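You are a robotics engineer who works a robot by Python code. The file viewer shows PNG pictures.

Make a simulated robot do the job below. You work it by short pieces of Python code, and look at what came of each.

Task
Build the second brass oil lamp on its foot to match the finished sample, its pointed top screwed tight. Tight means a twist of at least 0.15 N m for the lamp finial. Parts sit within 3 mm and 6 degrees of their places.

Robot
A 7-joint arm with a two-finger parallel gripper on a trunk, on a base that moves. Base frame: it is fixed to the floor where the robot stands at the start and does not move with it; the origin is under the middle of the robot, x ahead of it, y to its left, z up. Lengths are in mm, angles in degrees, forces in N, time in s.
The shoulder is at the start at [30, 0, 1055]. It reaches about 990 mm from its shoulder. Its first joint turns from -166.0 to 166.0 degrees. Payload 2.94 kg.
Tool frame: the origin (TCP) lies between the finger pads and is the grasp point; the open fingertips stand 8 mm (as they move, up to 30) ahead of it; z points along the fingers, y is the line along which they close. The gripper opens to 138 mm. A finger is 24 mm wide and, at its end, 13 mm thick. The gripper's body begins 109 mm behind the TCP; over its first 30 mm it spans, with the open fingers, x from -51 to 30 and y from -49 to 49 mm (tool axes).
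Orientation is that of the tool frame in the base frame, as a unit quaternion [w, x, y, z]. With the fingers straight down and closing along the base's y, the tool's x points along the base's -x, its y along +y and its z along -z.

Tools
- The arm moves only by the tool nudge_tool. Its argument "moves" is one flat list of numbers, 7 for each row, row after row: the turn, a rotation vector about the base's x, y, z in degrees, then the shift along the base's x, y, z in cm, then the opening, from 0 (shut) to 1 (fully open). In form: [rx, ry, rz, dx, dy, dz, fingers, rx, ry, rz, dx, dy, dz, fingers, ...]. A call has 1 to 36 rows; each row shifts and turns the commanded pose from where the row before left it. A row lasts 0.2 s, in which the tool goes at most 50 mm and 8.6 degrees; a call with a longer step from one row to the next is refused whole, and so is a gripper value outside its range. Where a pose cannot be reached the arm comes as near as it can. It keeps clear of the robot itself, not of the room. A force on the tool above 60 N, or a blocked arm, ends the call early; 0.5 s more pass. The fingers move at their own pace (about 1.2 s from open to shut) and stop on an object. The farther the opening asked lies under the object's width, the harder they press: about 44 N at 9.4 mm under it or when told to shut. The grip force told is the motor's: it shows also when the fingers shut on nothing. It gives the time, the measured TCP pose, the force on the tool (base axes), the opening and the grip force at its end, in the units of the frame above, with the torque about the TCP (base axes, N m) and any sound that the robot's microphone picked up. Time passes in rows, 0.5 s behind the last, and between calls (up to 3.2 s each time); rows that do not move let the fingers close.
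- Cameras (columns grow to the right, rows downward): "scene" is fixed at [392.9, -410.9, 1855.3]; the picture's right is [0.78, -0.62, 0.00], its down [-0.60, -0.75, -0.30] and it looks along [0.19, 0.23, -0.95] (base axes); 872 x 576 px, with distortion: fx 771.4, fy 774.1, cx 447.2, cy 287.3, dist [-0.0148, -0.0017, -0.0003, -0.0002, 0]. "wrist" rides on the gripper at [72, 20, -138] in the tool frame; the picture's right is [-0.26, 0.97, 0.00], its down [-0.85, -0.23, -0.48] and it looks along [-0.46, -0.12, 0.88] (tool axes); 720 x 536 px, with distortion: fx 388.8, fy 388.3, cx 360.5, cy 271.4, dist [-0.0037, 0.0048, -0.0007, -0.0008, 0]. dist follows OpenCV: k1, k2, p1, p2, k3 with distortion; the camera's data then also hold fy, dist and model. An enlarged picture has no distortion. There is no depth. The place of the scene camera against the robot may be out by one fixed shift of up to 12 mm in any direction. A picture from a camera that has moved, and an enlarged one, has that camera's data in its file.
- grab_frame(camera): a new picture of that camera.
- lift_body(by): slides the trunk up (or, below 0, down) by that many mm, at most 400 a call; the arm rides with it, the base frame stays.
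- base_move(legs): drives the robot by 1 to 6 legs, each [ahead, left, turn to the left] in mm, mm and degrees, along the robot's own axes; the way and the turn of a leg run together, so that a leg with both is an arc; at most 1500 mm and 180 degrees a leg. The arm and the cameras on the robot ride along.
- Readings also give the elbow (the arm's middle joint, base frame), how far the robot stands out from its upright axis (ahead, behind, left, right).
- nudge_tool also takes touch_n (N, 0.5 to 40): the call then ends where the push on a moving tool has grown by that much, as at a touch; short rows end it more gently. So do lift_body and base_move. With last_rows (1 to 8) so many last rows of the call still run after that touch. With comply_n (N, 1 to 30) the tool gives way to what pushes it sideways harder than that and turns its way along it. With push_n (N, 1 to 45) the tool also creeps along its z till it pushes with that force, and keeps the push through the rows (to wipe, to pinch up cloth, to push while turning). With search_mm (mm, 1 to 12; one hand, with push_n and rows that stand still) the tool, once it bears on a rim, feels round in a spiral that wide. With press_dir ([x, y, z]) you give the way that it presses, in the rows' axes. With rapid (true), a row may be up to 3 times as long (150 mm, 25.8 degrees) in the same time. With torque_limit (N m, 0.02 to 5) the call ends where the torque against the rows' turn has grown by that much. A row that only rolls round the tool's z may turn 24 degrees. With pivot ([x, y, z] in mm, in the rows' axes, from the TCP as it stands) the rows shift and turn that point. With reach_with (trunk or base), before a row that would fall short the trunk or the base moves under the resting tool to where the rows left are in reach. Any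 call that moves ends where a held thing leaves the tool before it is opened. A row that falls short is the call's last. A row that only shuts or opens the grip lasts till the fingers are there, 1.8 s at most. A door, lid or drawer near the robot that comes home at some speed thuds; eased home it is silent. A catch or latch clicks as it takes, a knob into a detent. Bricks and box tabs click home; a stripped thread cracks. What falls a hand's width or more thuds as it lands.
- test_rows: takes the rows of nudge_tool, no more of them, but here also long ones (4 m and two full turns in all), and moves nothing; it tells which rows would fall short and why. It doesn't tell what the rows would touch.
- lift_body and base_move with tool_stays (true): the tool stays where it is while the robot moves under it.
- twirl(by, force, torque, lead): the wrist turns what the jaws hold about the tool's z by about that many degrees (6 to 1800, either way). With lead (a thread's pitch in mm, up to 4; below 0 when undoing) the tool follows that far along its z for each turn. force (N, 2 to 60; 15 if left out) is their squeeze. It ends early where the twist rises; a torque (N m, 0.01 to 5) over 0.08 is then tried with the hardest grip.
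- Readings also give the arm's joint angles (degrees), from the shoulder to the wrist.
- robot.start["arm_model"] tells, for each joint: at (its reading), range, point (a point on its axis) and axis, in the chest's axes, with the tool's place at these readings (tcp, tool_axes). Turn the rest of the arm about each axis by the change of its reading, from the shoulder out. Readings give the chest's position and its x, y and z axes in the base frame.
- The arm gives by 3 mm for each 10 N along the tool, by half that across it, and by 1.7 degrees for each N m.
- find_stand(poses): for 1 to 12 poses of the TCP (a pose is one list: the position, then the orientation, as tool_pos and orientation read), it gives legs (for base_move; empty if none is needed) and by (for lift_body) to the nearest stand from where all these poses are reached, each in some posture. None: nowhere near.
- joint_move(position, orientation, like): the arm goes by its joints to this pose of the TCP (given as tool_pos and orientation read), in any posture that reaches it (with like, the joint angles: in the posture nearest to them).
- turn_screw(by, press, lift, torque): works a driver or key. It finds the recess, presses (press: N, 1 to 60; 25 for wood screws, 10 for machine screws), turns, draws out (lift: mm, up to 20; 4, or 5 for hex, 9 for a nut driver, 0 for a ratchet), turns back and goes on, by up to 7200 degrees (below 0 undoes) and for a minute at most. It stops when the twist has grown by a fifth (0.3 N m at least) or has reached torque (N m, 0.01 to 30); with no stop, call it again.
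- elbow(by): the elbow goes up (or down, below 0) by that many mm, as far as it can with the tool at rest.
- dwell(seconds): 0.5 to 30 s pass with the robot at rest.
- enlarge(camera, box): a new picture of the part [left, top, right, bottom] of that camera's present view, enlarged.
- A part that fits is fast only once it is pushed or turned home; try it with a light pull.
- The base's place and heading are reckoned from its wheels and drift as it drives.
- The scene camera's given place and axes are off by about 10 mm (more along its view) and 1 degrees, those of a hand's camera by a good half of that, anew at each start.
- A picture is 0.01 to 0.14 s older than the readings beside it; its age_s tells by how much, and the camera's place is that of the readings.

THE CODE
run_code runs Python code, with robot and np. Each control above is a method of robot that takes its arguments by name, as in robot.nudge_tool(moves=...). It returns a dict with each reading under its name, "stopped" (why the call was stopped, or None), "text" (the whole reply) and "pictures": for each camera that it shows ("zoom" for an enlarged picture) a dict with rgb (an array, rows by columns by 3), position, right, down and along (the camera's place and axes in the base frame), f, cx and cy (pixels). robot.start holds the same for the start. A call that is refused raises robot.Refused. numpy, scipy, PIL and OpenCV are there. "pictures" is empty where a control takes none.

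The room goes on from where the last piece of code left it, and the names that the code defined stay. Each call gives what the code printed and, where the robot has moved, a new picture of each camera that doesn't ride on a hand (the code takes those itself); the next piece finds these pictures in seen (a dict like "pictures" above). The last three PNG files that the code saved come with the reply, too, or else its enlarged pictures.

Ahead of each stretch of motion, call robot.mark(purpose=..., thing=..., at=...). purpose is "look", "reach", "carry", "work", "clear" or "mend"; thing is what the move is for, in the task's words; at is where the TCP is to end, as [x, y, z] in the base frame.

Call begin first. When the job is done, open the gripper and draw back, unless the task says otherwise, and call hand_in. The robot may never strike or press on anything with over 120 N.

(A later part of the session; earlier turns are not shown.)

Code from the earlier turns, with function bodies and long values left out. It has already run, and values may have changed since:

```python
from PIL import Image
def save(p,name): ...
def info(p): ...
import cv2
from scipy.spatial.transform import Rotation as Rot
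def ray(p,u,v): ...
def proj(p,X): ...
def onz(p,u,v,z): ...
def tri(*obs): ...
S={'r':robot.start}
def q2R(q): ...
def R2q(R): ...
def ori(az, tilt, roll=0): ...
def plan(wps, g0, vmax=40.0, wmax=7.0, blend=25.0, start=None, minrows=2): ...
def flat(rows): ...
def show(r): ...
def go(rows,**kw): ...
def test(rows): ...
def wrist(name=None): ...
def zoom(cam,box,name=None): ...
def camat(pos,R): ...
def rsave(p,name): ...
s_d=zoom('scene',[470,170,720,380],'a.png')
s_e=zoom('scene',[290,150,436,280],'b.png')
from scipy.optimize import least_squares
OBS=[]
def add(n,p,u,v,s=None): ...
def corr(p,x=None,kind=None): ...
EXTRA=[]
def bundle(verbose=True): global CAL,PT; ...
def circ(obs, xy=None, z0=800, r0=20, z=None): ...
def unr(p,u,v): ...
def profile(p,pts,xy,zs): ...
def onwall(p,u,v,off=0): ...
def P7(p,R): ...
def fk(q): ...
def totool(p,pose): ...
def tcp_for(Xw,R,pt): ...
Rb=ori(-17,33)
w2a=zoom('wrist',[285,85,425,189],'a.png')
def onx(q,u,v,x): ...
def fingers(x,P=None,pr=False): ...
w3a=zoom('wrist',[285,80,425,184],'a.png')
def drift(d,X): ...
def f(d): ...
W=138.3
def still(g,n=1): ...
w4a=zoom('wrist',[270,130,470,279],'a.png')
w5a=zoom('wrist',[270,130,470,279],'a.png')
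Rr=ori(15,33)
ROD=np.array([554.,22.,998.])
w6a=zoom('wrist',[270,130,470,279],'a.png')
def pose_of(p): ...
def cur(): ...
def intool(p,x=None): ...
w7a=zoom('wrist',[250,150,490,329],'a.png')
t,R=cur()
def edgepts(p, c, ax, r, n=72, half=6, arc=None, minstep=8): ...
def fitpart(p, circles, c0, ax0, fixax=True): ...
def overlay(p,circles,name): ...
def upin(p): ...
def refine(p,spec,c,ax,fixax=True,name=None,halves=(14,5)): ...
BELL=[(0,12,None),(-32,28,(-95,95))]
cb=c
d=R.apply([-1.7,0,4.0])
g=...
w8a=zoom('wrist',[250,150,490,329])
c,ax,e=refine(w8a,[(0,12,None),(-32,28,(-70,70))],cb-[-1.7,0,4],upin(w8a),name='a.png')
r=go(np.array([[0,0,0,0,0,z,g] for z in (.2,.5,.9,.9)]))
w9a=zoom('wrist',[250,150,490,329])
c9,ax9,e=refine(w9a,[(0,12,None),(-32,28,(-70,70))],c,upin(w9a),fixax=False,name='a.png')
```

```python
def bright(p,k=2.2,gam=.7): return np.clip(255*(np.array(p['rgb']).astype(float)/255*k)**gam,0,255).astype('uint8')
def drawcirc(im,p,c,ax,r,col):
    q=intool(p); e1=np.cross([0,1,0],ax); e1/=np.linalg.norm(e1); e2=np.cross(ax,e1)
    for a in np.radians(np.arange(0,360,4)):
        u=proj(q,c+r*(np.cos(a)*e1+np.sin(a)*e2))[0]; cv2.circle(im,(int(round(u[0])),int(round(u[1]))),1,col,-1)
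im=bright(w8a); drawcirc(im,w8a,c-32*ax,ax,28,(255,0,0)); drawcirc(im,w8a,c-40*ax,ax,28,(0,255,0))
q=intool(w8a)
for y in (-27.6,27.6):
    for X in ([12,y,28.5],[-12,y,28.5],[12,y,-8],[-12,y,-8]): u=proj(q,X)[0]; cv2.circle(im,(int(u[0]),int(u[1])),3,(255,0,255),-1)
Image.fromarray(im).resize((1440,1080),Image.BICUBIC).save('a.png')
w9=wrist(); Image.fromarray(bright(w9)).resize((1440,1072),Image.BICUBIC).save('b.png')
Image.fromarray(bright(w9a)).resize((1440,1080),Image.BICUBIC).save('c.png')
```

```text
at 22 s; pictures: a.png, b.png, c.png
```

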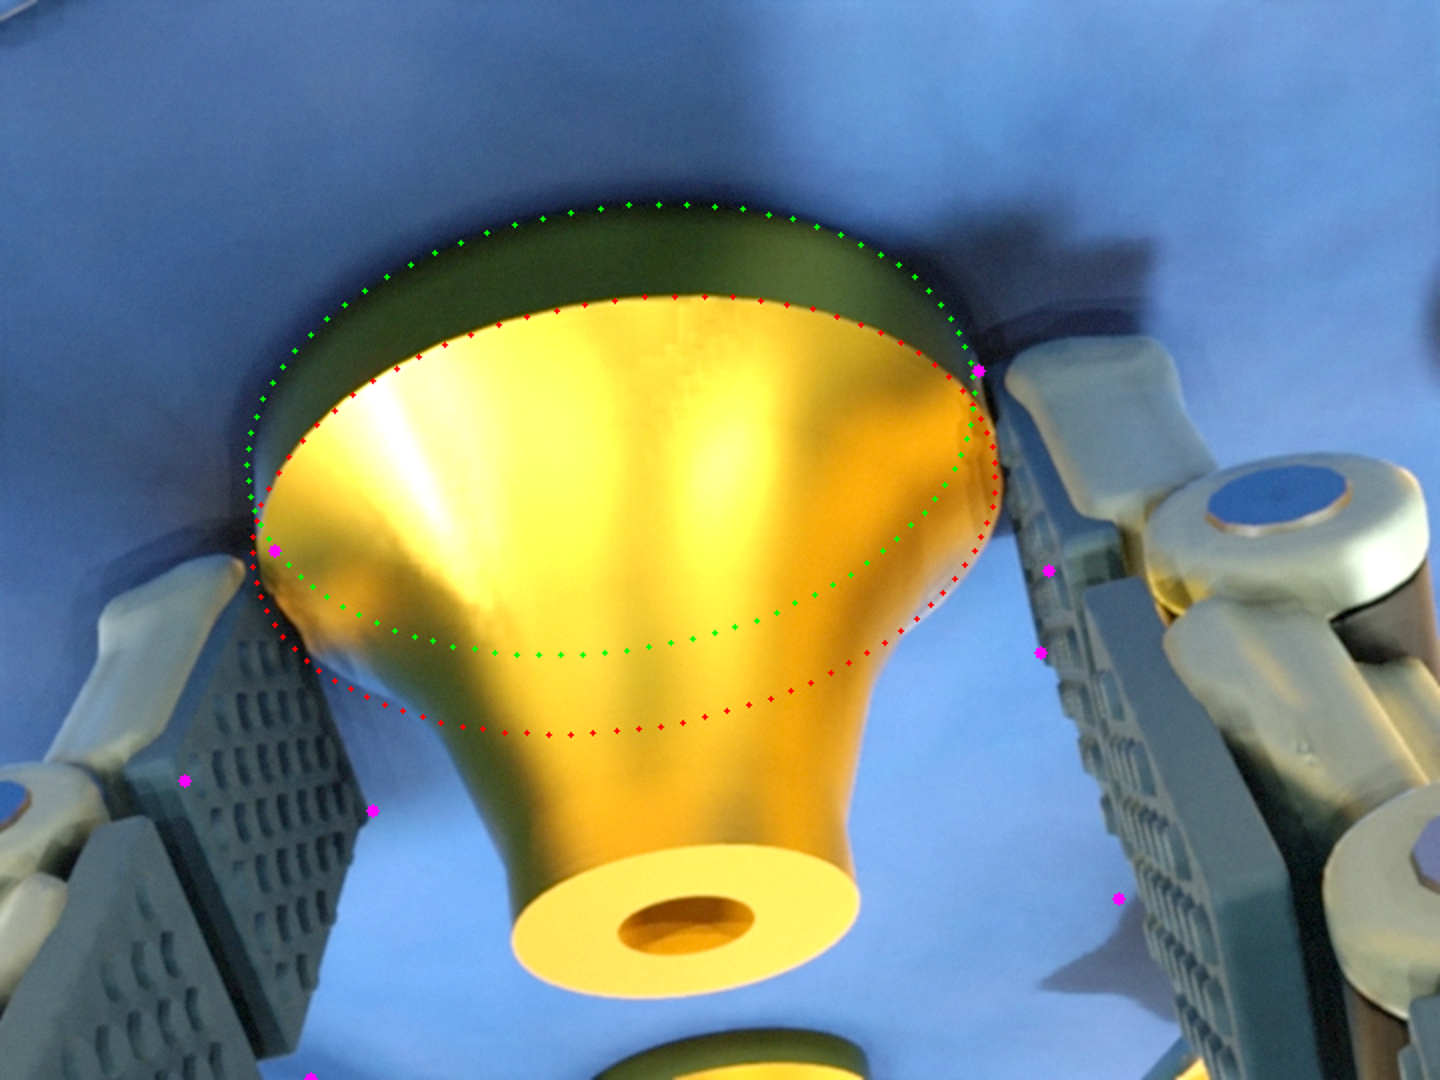

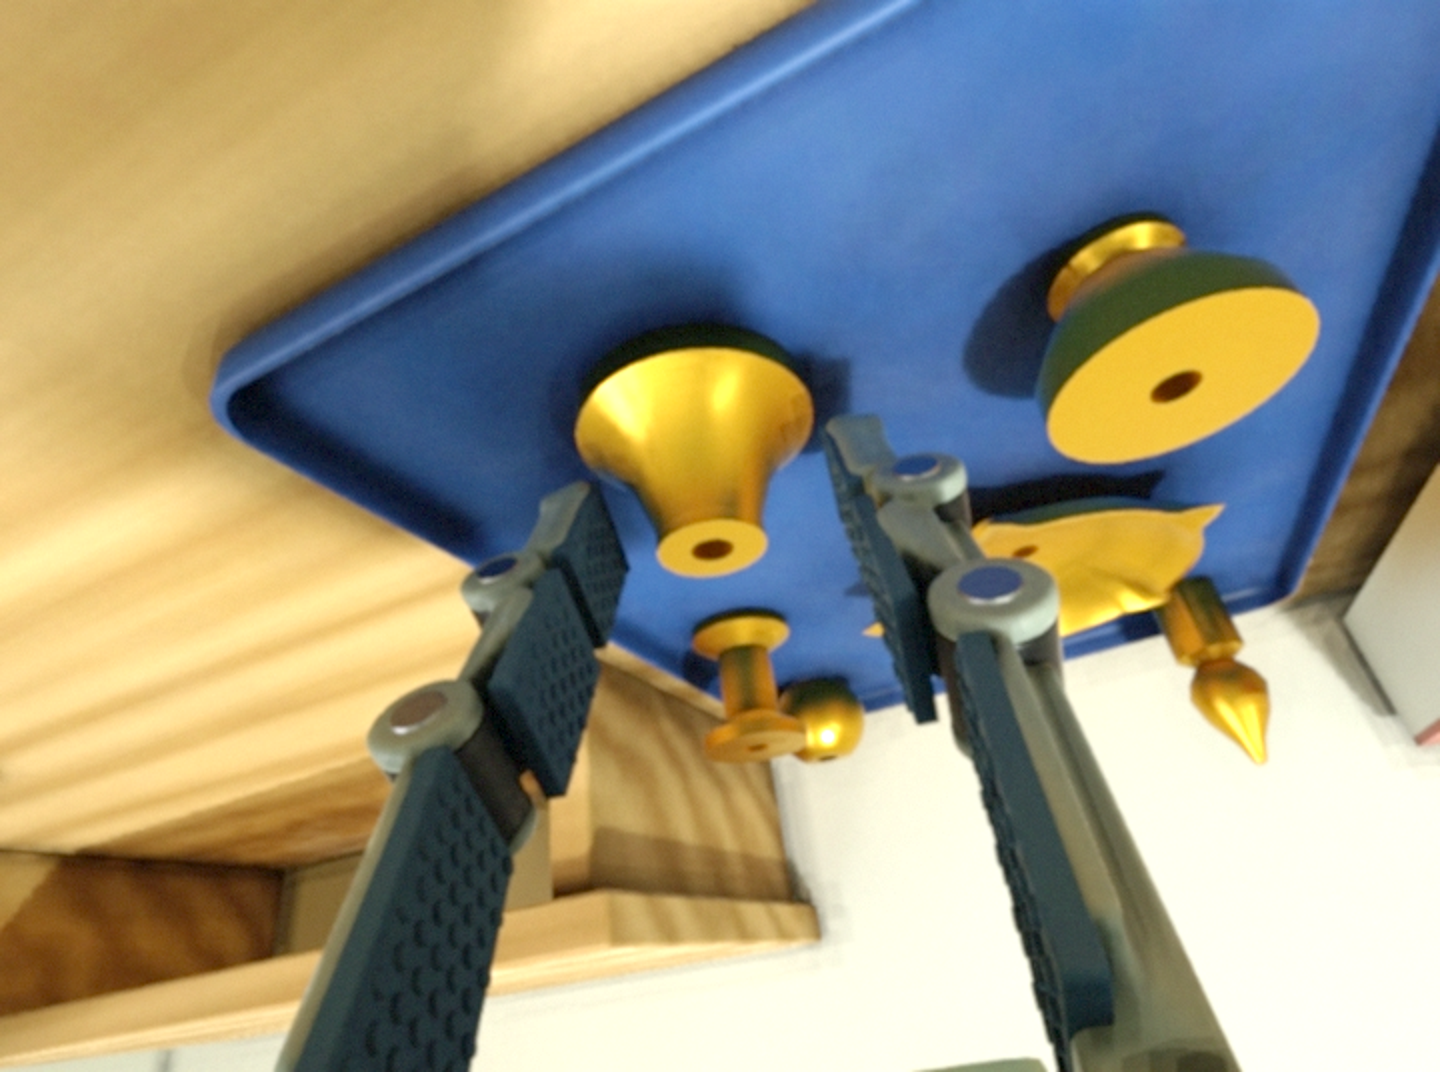

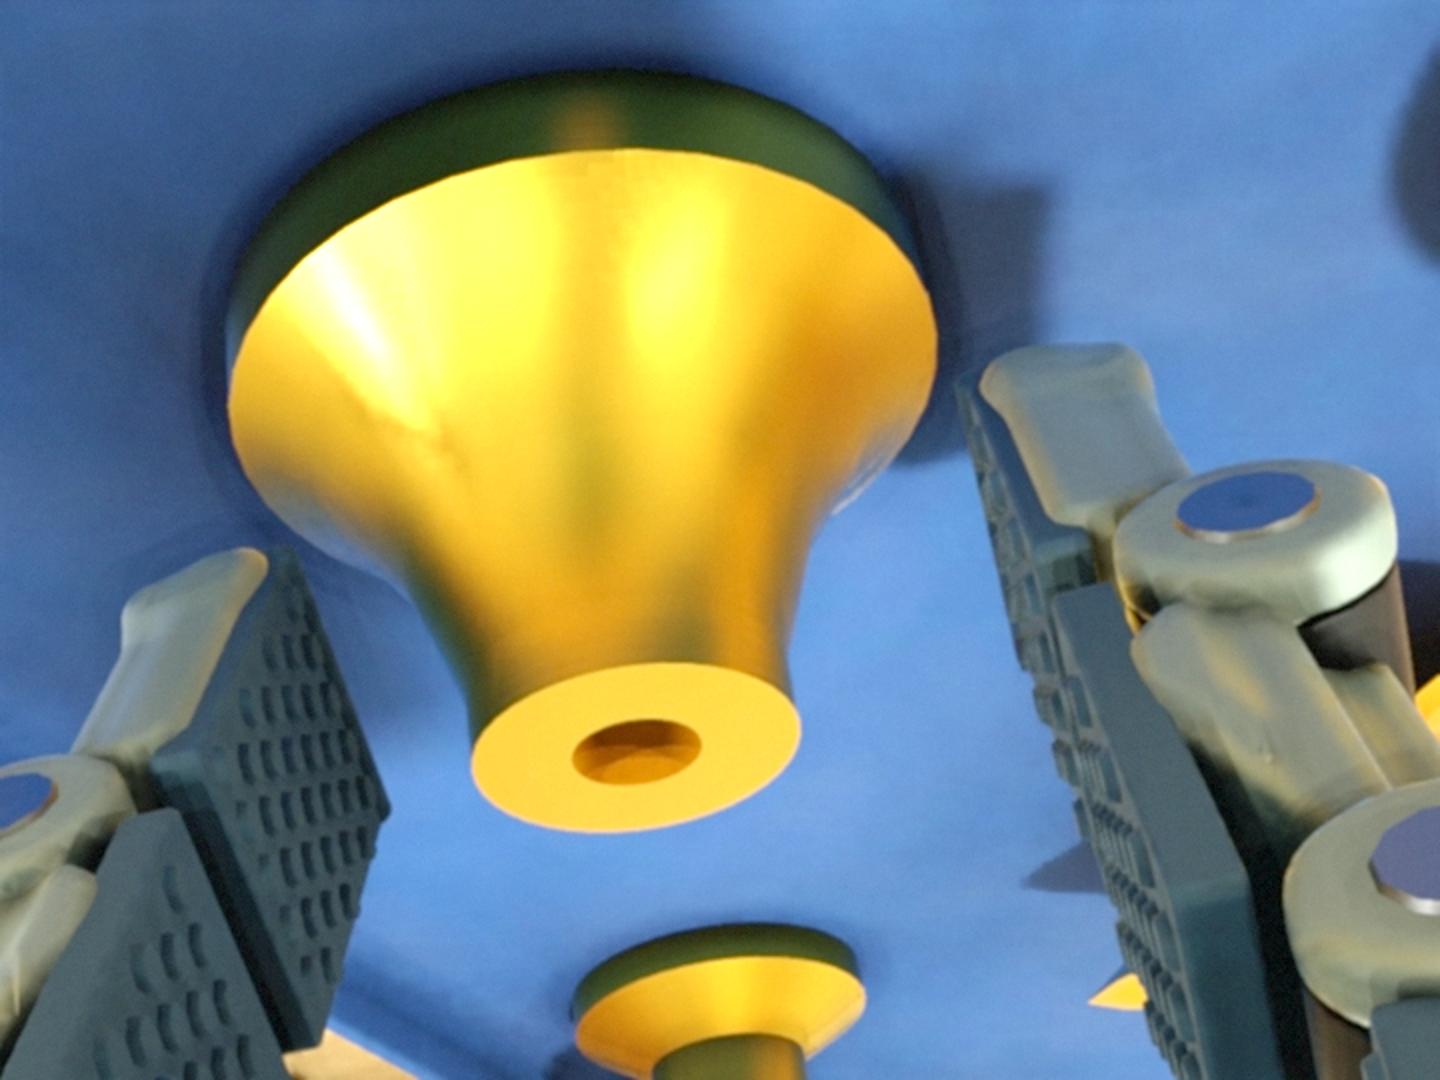

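```python
t,R=cur(); X=onz(corr(w9a),318.5,375.5,826)
c9,ax9,e=refine(w9a,[(0,12,None),(-32,28,(-90,90))],R.inv().apply(X-t),upin(w9a),name='a.png'); Xb=t+R.apply(c9); print(c9,Xb,e)
t8,R8=pose_of(w8a); print('at grip',t8,t8+R8.apply(c))
fwd=np.array([np.cos(np.radians(-17)),np.sin(np.radians(-17)),0])
pg=tcp_for([Xb[0],Xb[1],Xb[2]-40+3.5],Rb,[11,0,28.5])-0.7*fwd; print(t,pg)
robot.mark(purpose='mend',thing='bell-shaped lamp part',at=[float(x) for x in pg-[0,0,3]])
rows=np.vstack([plan([(pg,Rb,66/W)],66/W,vmax=5),[[0,0,0,0,0,-.1,66/W]]*9])
r=go(rows,touch_n=2.5)
w10a=zoom('wrist',[250,150,490,329]); t,R=cur(); c10,ax,e=refine(w10a,[(0,12,None),(-32,28,(-90,90))],R.inv().apply(Xb-t),upin(w10a),name='b.png'); print(t,c10,t+R.apply(c10),e,'rim centre',c10-32*ax,'base',c10-40*ax,'corner above base',(np.array([12,0,28.5])-(c10-40*ax))@ax)
```

```text
[-3.94 -2.91 12.39] [ 601.1  -497.41  825.17] 0.03717861587892481
at grip [ 590.85 -492.21  818.92] [ 598.94 -495.72  825.68]
[ 592.4  -491.62  833.44] [ 594.41 -495.37  818.57]
{'stopped': "stopped in row 12: the force on the tool changed by as much as was asked; the commanded pose now lies on the row's line, as far along as the tool got", 'clock': 25.2, 'tool_pos': [595.7, -496.1, 814.8], 'orientation': [0.283, 0.142, 0.948, -0.039], 'ft_force': [0.7, -0.3, 0.7], 'torque': [-0.02, 0.0, 0.0], 'width': 65.6, 'finger_force': 0.2, 'joint angles': [-7.5, 34.0, -32.1, 127.3, 124.7, 19.8, -118.8], 'trunk travel left (down, up)': [-276.0, 178.0]}
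[ 593.96 -496.88  813.85] [-11.41   0.36  -4.89] [ 600.63 -498.62  824.18] 0.07355703510412448 rim centre [ 6.04  0.15 21.93] base [10.4   0.1  28.64] corner above base -0.7555576843015195
at 25 s; pictures: scene, a.png, b.png
```

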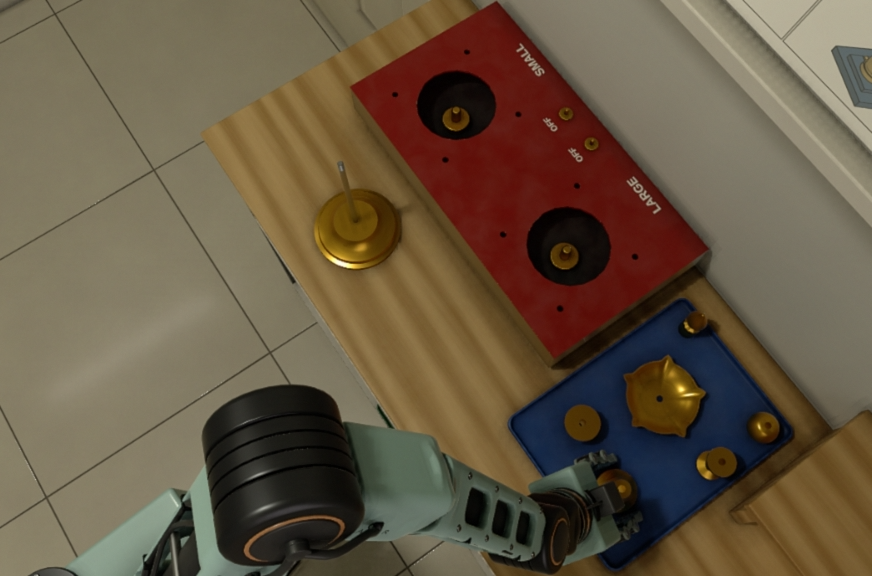

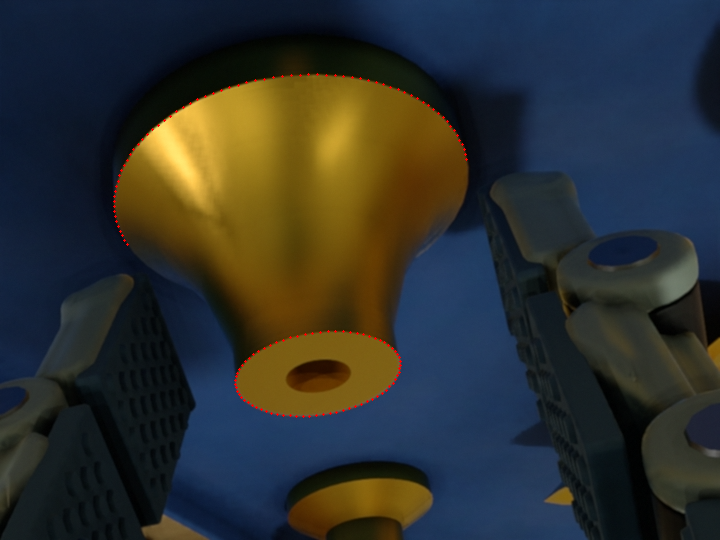

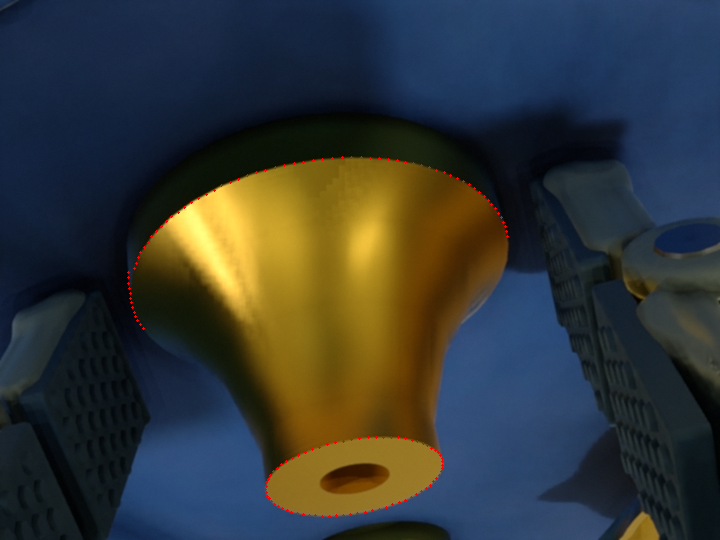

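```python
g=47/W
r=go(np.vstack([[0,0,0,0,0,.03,60/W],still(g,3)]))
w11a=zoom('wrist',[250,150,490,329]); c11,ax,e=refine(w11a,[(0,12,None),(-32,28,(-70,70))],c10,upin(w11a),name='a.png'); print(c11,e,'base',c11-40*ax)
robot.mark(purpose='carry',thing='bell-shaped lamp part',at=[548.,20.,845.])
r=go(np.vstack([[[0,0,0,0,0,z,g] for z in (.1,.15,.15)],still(g,2)]))
w12a=zoom('wrist',[250,150,490,329]); c12,ax12,e=refine(w12a,[(0,12,None),(-32,28,(-70,70))],c11,upin(w12a),fixax=False,name='b.png',halves=(25,10,5)); print(c12,ax12,upin(w12a),e,'base',c12-40*ax12)
```

```text
{'stopped': None, 'clock': 26.5, 'tool_pos': [595.8, -496.9, 815.4], 'orientation': [0.282, 0.143, 0.948, -0.04], 'ft_force': [-0.3, -1.0, 0.5], 'torque': [-0.03, -0.01, 0.0], 'width': 55.6, 'finger_force': 36.0, 'joint angles': [-7.5, 33.9, -32.0, 127.1, 124.6, 19.5, -118.6], 'trunk travel left (down, up)': [-276.0, 178.0]}
[-10.16   0.22  -5.  ] 0.061072833523679794 base [11.65 -0.03 28.52]
{'stopped': None, 'clock': 27.6, 'tool_pos': [595.5, -496.8, 817.5], 'orientation': [0.281, 0.143, 0.948, -0.039], 'ft_force': [0.2, 1.0, -4.0], 'torque': [0.0, 0.0, -0.03], 'width': 55.6, 'finger_force': 37.3, 'joint angles': [-7.1, 33.3, -31.6, 127.2, 123.6, 19.0, -117.9], 'trunk travel left (down, up)': [-276.0, 178.0]}
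[-10.09   0.2   -5.07] [-0.54  0.   -0.84] [-0.55  0.01 -0.84] 0.05957050720502966 base [11.6   0.05 28.54]
at 28 s; pictures: scene, a.png, b.png
```

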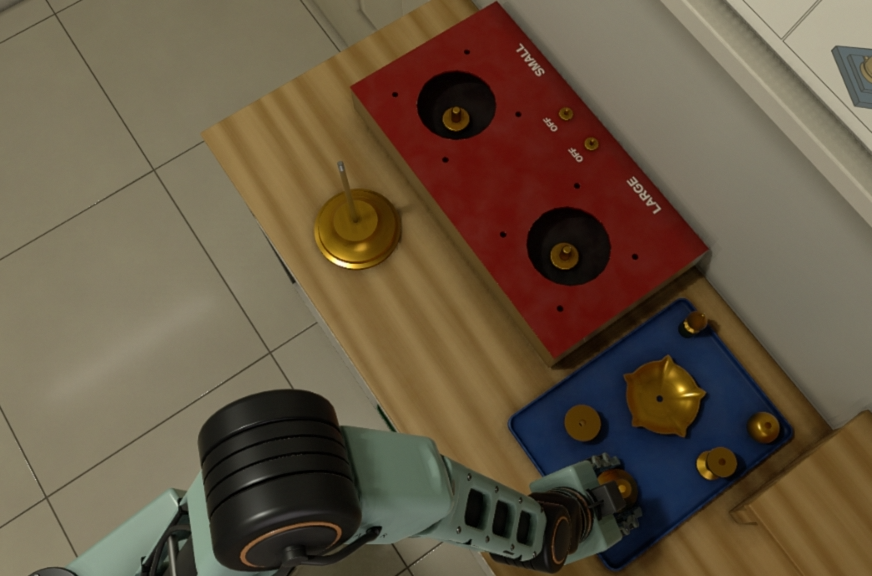

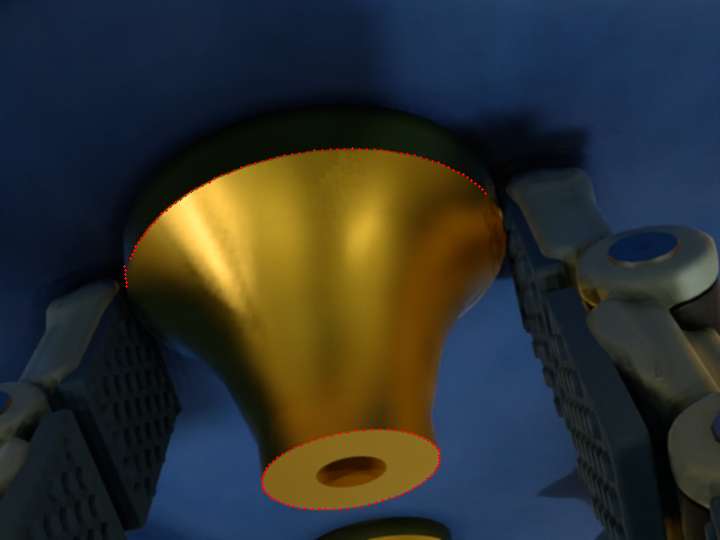

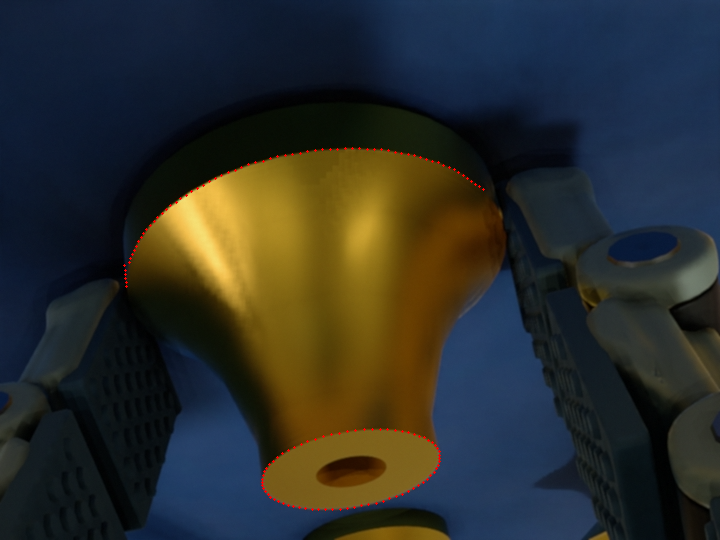

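```python
def cur():
    t,R=pose_of(robot.grab_frame(camera='wrist')['pictures']['wrist'])
    t2=np.array(S['r']['tool_pos']);R2=q2R(S['r']['orientation'])
    return (t+t2)/2,Rot.concatenate([R,R2]).mean()
t,R=cur()
hb=c12-40*ax12   # bell's base centre in the tool
pH=tcp_for(ROD+[0,0,30],Rr,hb); pA=pH+[-5,-80,5]; print(pH)
rows=plan([(t+[0,0,80],R,g),(np.array([560,-300,1030.]),ori(-3,33),g),(pA,Rr,g)],g,vmax=36,blend=50)
rows=np.vstack([[0,0,0,0,0,.4,g],rows]); rows[1,5]-=.4; test(rows)
r=go(rows)
w13=wrist('w.png'); P13=cur(); w13a=zoom('wrist',[250,150,490,329]); c13,ax13,e=refine(w13a,[(0,12,None),(-32,28,(-70,70))],c12,upin(w13a),fixax=False,name='b.png',halves=(25,10,5)); print(c13,ax13,upin(w13a),e,'base',c13-40*ax13)
```

```text
[ 548.4    20.45 1058.25]
19 rows: every row is in reach
{'stopped': None, 'clock': 32.1, 'tool_pos': [542.7, -58.8, 1064.8], 'orientation': [0.284, -0.125, 0.95, 0.037], 'ft_force': [-0.4, 0.3, -4.9], 'torque': [0.03, 0.03, 0.01], 'width': 55.6, 'finger_force': 36.8, 'joint angles': [-66.1, 1.9, -29.6, 114.3, -19.6, 34.5, 35.2], 'trunk travel left (down, up)': [-276.0, 178.0]}
[-10.18   0.11  -4.62] [-0.55  0.   -0.84] [-0.55 -0.   -0.84] 0.08631234382358953 base [11.69 -0.05 28.87]
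at 32 s; pictures: scene, w.png, b.png
```

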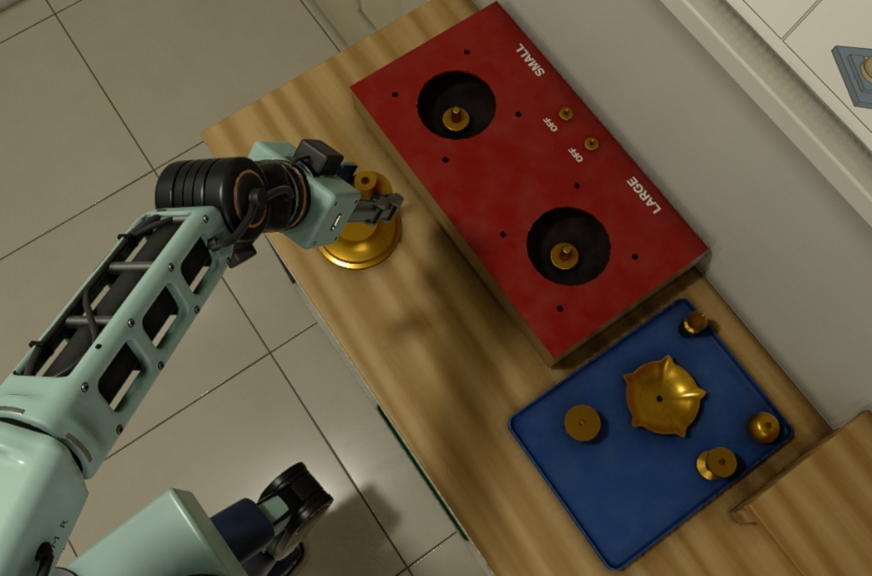

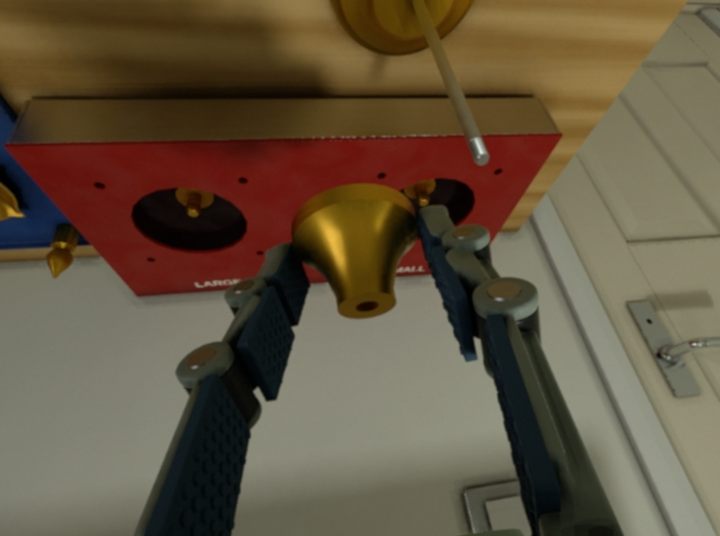

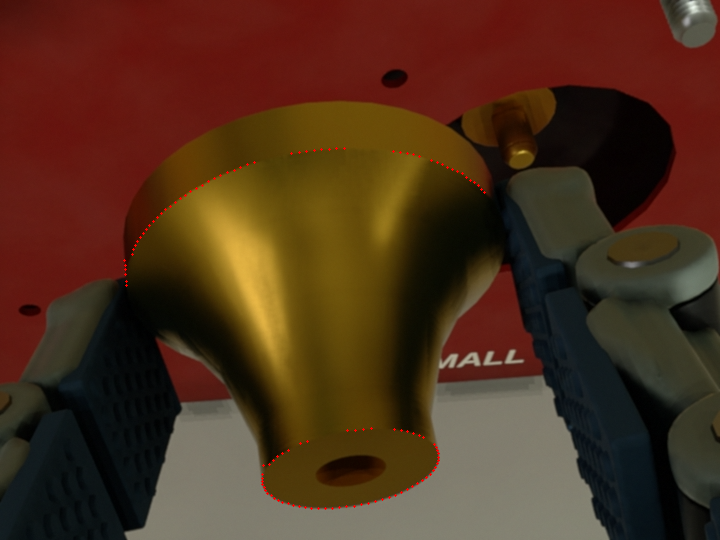

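```python
w13r=zoom('wrist',[415,95,535,184],'a.png'); w13f=zoom('wrist',[320,0,490,126],'b.png'); w13s=zoom('wrist',[70,130,270,279],'c.png')
s13=zoom('scene',[290,130,436,226]); s13b=zoom('scene',[380,30,540,180])
```

```text
at 32 s; pictures: a.png, b.png, c.png
```

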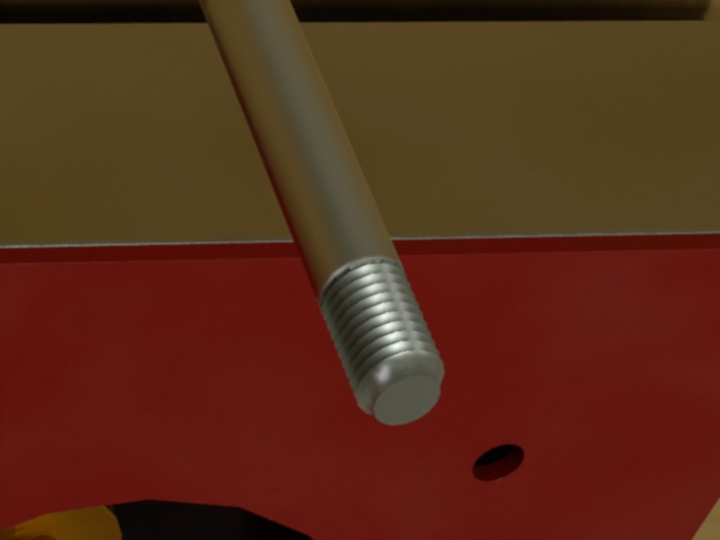

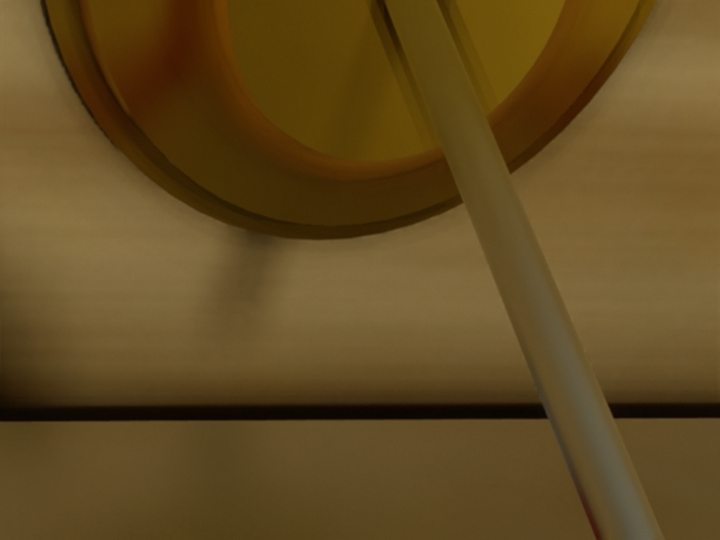

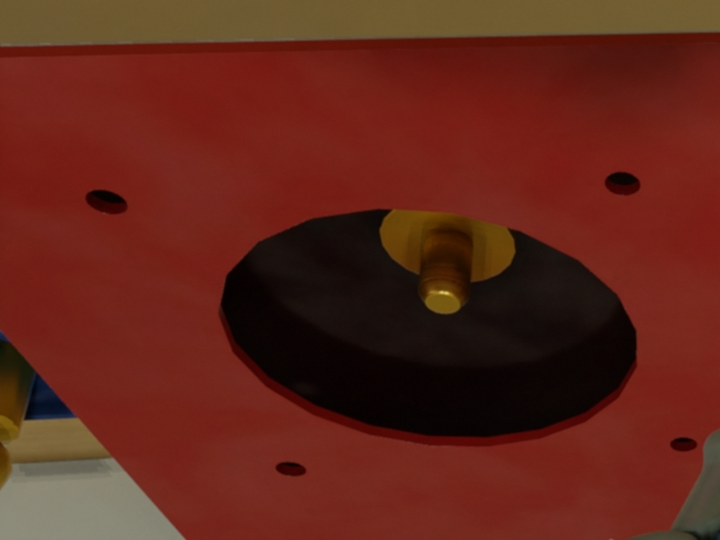

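```python
save(s13b,'a.png'); save(s13,'b.png')
for o in [('h1',w13s,106.5,201.5),('h2',w13s,622.5,183),('h3',w13s,683.5,444),('h4',w13s,290.5,468.5),('h4',s_d,546,238),('jet',w13s,442.5,301.5),('rod',w13r,406.5,400.5),('rod',s_e,334.5,58),('h5',s_e,803,43.5),('h5',w13a,394.5,78)]: add(*o)
import inspect
def bundle(verbose=True,show=None):
    global CAL,PT,JIT
    names=sorted({o[0] for o in OBS})
    X0=np.array([PT[n] if n in PT else tri(*[(corr(o[1]),o[3],o[4]) for o in OBS if o[0]==n])[0] for n in names])
    keys=sorted({tuple(o[1]['position']) for o in OBS if o[2]=='w'})
    pics={}
    for j,o in enumerate(OBS): pics.setdefault(id(o[1]),[]).append(j)
    def res(x):
        P=dict(zip(names,x[12:12+3*len(names)].reshape(-1,3))); J=dict(zip(keys,x[12+3*len(names):].reshape(-1,6))); E=np.zeros((len(OBS),2))
        for js in pics.values():
            n,p,k=OBS[js[0]][:3]; xx=x[:12].copy()
            if k=='w': xx[6:]+=J[tuple(p['position'])]
            E[js]=(proj(corr(p,xx,k),np.array([P[OBS[j][0]] for j in js]))-[OBS[j][3:5] for j in js])/np.array([OBS[j][5] for j in js])[:,None]
        out=list(E.ravel())+list(x[:12]/np.array([9,9,13,.7,.7,.7,3.5,3.5,5,.4,.4,.4]))
        for j in J.values(): out+=list(j/np.array([.7,.7,.7,.12,.12,.12]))
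        for grp in ('ABCDE',[n for n in names if n[0]=='h']):
            sp=[P[k][2] for k in grp]; out+=[(z-np.mean(sp))/.2 for z in sp]
        for f in EXTRA: out+=list(f(x[:12],P))
        return np.array(out)
    sol=least_squares(res,np.r_[CAL,X0.ravel(),np.zeros(6*len(keys))],loss='soft_l1',f_scale=2,max_nfev=15)
    CAL=sol.x[:12]; PT=dict(zip(names,sol.x[12:12+3*len(names)].reshape(-1,3))); JIT=dict(zip(keys,sol.x[12+3*len(names):].reshape(-1,6)))
    sd=np.sqrt(np.diag(np.linalg.inv(sol.jac.T@sol.jac)))
    print('cost',sol.cost,'cal',CAL,'\nsd',sd[:12])
    for i,n in enumerate(names):
        if show is None or n in show: print(n,PT[n],sd[12+3*i:15+3*i],[np.round(sol.fun[2*j:2*j+2],1).tolist() for j,o in enumerate(OBS) if o[0]==n])
    if verbose: print(np.array(list(JIT.values())))
bundle()
```

```text
cost 19.98200118551654 cal [-4.24  6.12  5.13  0.98 -0.25 -0.23  1.03 -1.62  2.19  0.66 -0.32 -0.07] 
sd [5.06 4.18 1.89 0.23 0.28 0.12 0.39 0.7  1.34 0.12 0.1  0.07]
A [ 776.53 -406.77  808.1 ] [1.91 0.8  1.45] [[-0.1, -0.6], [0.8, 0.1], [-0.0, -0.2], [-0.1, -0.7], [-0.6, 0.5]]
B [ 780.37 -476.48  808.03] [1.94 0.91 1.45] [[-0.6, -1.0], [-0.5, 0.7], [-0.6, -0.2]]
C [ 715.09 -502.33  807.98] [1.75 0.89 1.44] [[0.3, 0.8], [-1.3, -0.5], [-0.5, -0.0], [0.6, 0.1], [0.4, -0.0], [0.6, 0.2]]
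D [ 670.56 -448.04  807.93] [1.62 0.75 1.44] [[0.3, 1.4], [-1.4, -0.9], [0.9, -0.3], [0.5, 0.1], [-0.3, 0.6]]
E [ 708.53 -389.03  808.06] [1.7  0.72 1.43] [[0.1, -0.1], [0.0, 0.1], [-0.6, 0.1], [0.5, 0.1], [0.0, -0.4]]
ball [ 808.83 -558.81  822.03] [1.98 1.08 1.47] [[0.7, -0.2], [-0.1, -0.5], [-0.1, 0.1], [-0.4, -0.0], [-0.6, 0.0]]
bell [ 597.08 -494.59  825.81] [1.49 0.79 1.41] [[0.8, -0.0], [-0.5, 0.6], [-0.6, -0.6], [-0.1, 0.1], [-0.1, 0.1], [0.2, -0.2]]
cup [ 618.71 -403.2   819.74] [1.52 0.65 1.42] [[-0.3, 0.6], [0.2, 0.0], [-0.0, -0.4], [0.4, 0.0], [-0.2, 0.1]]
dish [ 730.33 -444.53  792.01] [1.83 0.81 1.5 ] [[0.3, -0.3], [0.2, 0.2], [-0.1, -0.2], [-0.0, -0.1], [-0.3, -0.1], [-0.1, 0.2]]
fin [ 831.4  -396.75  859.79] [1.99 0.83 1.39] [[0.2, 0.2], [1.1, 1.1], [-0.0, -0.2], [0.6, -0.3]]
h1 [ 687.45 -270.79  857.05] [1.73 0.64 1.64] [[-0.2, 0.1], [0.5, 0.5], [-0.1, 0.2]]
h2 [ 695.19 -140.9   857.12] [1.81 0.7  1.64] [[0.2, 0.5], [-0.1, 0.2], [0.4, -0.0]]
h3 [ 824.56 -148.82  857.14] [2.21 0.82 1.65] [[0.1, -0.7], [-0.2, -0.2], [-0.3, -0.6]]
h4 [ 816.78 -278.5   857.1 ] [2.09 0.77 1.65] [[-0.2, -0.1], [0.0, -0.2]]
h5 [703.79  -1.38 857.09] [1.95 1.04 1.65] [[-0.0, 0.3], [0.2, 0.2]]
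jet [ 756.03 -209.69  841.81] [1.97 0.71 1.72] [[0.0, 0.5], [0.3, -0.4], [0.2, 0.3]]
rod [555.93  19.88 992.59] [1.89 1.23 1.77] [[-0.1, -0.0], [-0.2, -0.2]]
spool [ 723.8  -552.87  833.82] [1.74 0.98 1.39] [[1.0, 0.1], [-0.2, -0.0], [-0.2, -0.3], [-0.2, 0.1], [-0.2, 0.3], [-0.1, -0.1]]
[[-0.12  0.06  0.01 -0.   -0.04  0.03]
 [-0.05  0.21 -0.12  0.04  0.06 -0.03]
 [-0.12  0.11  0.28 -0.01 -0.01  0.01]
 [ 0.13 -0.23 -0.3  -0.02  0.05 -0.05]
 [ 0.25  0.64 -0.38  0.   -0.03 -0.02]
 [-0.27 -0.75  0.54  0.   -0.08 -0.04]]
at 32 s; pictures: a.png, b.png
```

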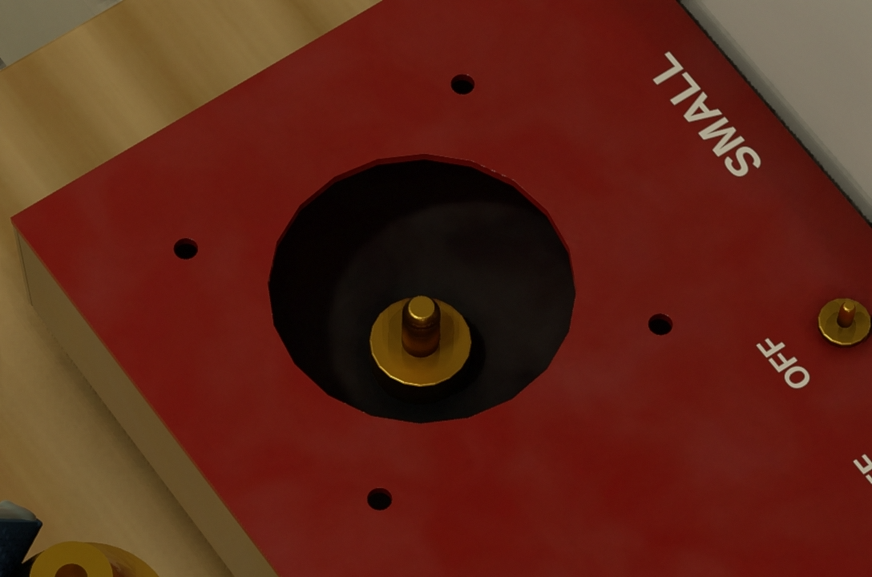

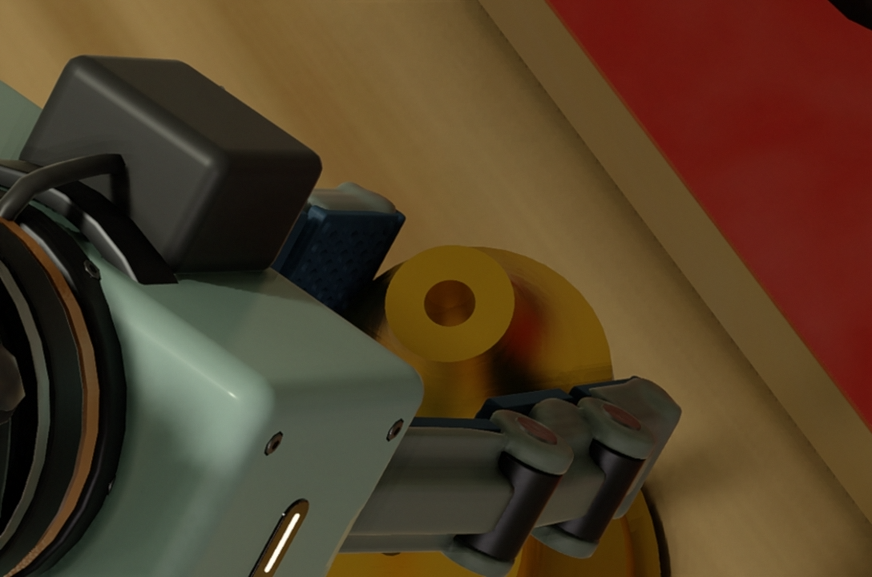

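```python
u=proj(intool(w13a),c13)[0]; print(u)
for o in [('b13',s13,449.5,303),('b13',w13a,*u),('h6',s13b,185.5,248.5),('h6',w13r,498,462),('h8',s13b,660.5,324.5),('h8',w13a,30,310),('jet2',s13b,421,307),('jet2',w13a,520,159),('h5',s13b,379.5,499)]: add(*o)
bundle(show=['rod','b13','h5','h6','h8','jet2'],verbose=False)
def corrJ(p):
    x=CAL.copy(); x[6:]+=JIT.get(tuple(p['position']),0); return corr(p,x,'w')
q=corrJ(w13a); print('bell dist by stereo',np.linalg.norm(PT['b13']-q['position']),'by size',np.linalg.norm(c13-intool(w13a)['position']))
print('rod dist',np.linalg.norm(PT['rod']-q['position']))
print('foot top',circ([(s_e,[(304,315),(501,312),(402,404),(405,223)]),(w13f,[(228,0),(558,15),(370,161),(270,120),(500,103),(240,65)])],None,813))
dl=PT['rod']-(PT['b13']-[0,0,40]); print('base to rod',dl)
```

```text
[350.43 472.36]
cost 2186.1768481918552 cal [-4.14  6.31  5.12  1.01 -0.24 -0.19  1.12 -1.56  2.    0.64 -0.33 -0.04] 
sd [4.94 3.27 1.87 0.19 0.27 0.12 0.39 0.72 1.35 0.13 0.1  0.07]
b13 [ 549.29  -56.34 1074.96] [2.02 0.75 1.38] [[0.2, 0.4], [0.1, -0.1]]
h5 [704.02  -1.4  857.92] [2.08 1.07 1.94] [[-0.4, -0.2], [-0.4, 0.4], [-0.4, 0.0]]
h6 [712.15 128.78 857.75] [2.36 1.71 2.29] [[-0.4, -0.1], [-0.1, 0.1]]
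h8 [754.44 -93.77 936.14] [116.37 134.67  65.78] [[0.3, 181.5], [167.3, 82.5]]
jet2 [772.98  59.52 842.21] [2.42 1.38 2.17] [[0.7, 0.6], [0.8, -0.6]]
rod [556.23  20.28 992.81] [1.98 1.28 1.92] [[-0.7, -0.2], [-1.2, -0.9]]
bell dist by stereo 159.5060997604451 by size 156.37831569237076
rod dist 231.17053456479996
foot top [554.49  19.78 815.8   63.81   0.65]
base to rod [  6.94  76.63 -42.14]
at 32 s; pictures: none, as the robot has not moved
```

```python
OBS[:]=[o for o in OBS if o[0]!='h8']; PT.pop('h8')
bundle(show=['rod','b13','h5','h6','jet2','bell'],verbose=True)
q=corrJ(w13a); print('bell dist by stereo',np.linalg.norm(PT['b13']-q['position']),'by size',np.linalg.norm(c13-intool(w13a)['position']))
print('rod dist',np.linalg.norm(PT['rod']-q['position']))
print('foot top',circ([(s_e,[(304,315),(501,312),(402,404),(405,223)]),(w13f,[(228,0),(558,15),(370,161),(270,120),(500,103),(240,65)])],None,813))
print('bell top dia from scene',circ([(s13,[(385,302),(514.5,303),(453,245),(448,361)])],None,z=PT['b13'][2]), 'hole',circ([(s13,[(424,303),(475,303),(450,280),(449,326)])],None,z=PT['b13'][2]))
dl=PT['rod']-(PT['b13']-[0,0,40]); print('base to rod',dl)
```

```text
cost 21.963706321586738 cal [-5.17  6.86  5.67  1.02 -0.19 -0.23  1.07 -1.59  2.16  0.67 -0.33 -0.06] 
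sd [4.85 3.2  1.85 0.18 0.26 0.12 0.38 0.7  1.34 0.12 0.1  0.07]
b13 [ 548.72  -56.6  1074.7 ] [1.93 0.73 1.33] [[0.3, 0.6], [0.2, 0.1]]
bell [ 597.01 -494.58  825.86] [1.49 0.79 1.41] [[0.8, -0.0], [-0.4, 0.6], [-0.6, -0.5], [-0.1, 0.1], [-0.2, 0.0], [0.2, -0.2]]
h5 [703.91  -1.37 856.97] [1.94 1.04 1.65] [[-0.2, -0.1], [-0.1, 0.2], [-0.2, 0.1]]
h6 [711.91 128.67 857.  ] [2.1  1.52 1.65] [[0.0, -0.0], [-0.0, -0.0]]
jet2 [772.45  59.31 841.85] [2.29 1.34 1.89] [[0.6, 1.0], [0.9, 0.3]]
rod [555.78  19.82 992.78] [1.86 1.2  1.72] [[-0.5, -0.1], [-0.8, -0.9]]
[[-0.1   0.07  0.04 -0.01 -0.04  0.02]
 [-0.04  0.2  -0.12  0.04  0.06 -0.03]
 [-0.1   0.17  0.2  -0.   -0.    0.02]
 [ 0.12 -0.25 -0.28 -0.02  0.04 -0.05]
 [ 0.24  0.62 -0.37  0.   -0.03 -0.02]
 [-0.29 -0.76  0.55  0.   -0.08 -0.04]]
bell dist by stereo 158.57896104366588 by size 156.22535836697568
rod dist 230.27536914985555
foot top [554.16  19.46 816.    63.8    0.4 ]
bell top dia from scene [ 548.83  -56.39 1074.7    23.89    0.07] hole [ 548.77  -56.4  1074.7     9.44    0.01]
base to rod [  7.05  76.42 -41.92]
at 32 s; pictures: none, as the robot has not moved
```

```python
t,R=cur()
r=go(plan([(t+[6.8,76.4,-7],R,g)],g,vmax=25,start=(t,R)))
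w14=wrist(); u=proj(corr(w14),PT['rod'])[0]; print(u)
w14r=zoom('wrist',[u[0]-60,u[1]-60,u[0]+60,u[1]+29],'a.png'); w14a=zoom('wrist',[250,150,490,329],'b.png'); w14s=zoom('wrist',[0,110,280,319],'c.png'); s14=zoom('scene',[260,80,406,176])
```

```text
{'stopped': None, 'clock': 33.6, 'tool_pos': [550.6, 15.6, 1056.5], 'orientation': [0.284, -0.125, 0.95, 0.037], 'ft_force': [1.3, -0.2, -4.3], 'torque': [-0.02, 0.03, 0.03], 'width': 55.6, 'finger_force': 36.4, 'joint angles': [-74.3, 12.2, -34.1, 105.0, -13.9, 35.9, 37.0], 'trunk travel left (down, up)': [-276.0, 178.0]}
[348.04 172.05]
at 34 s; pictures: scene, a.png, b.png, c.png
```

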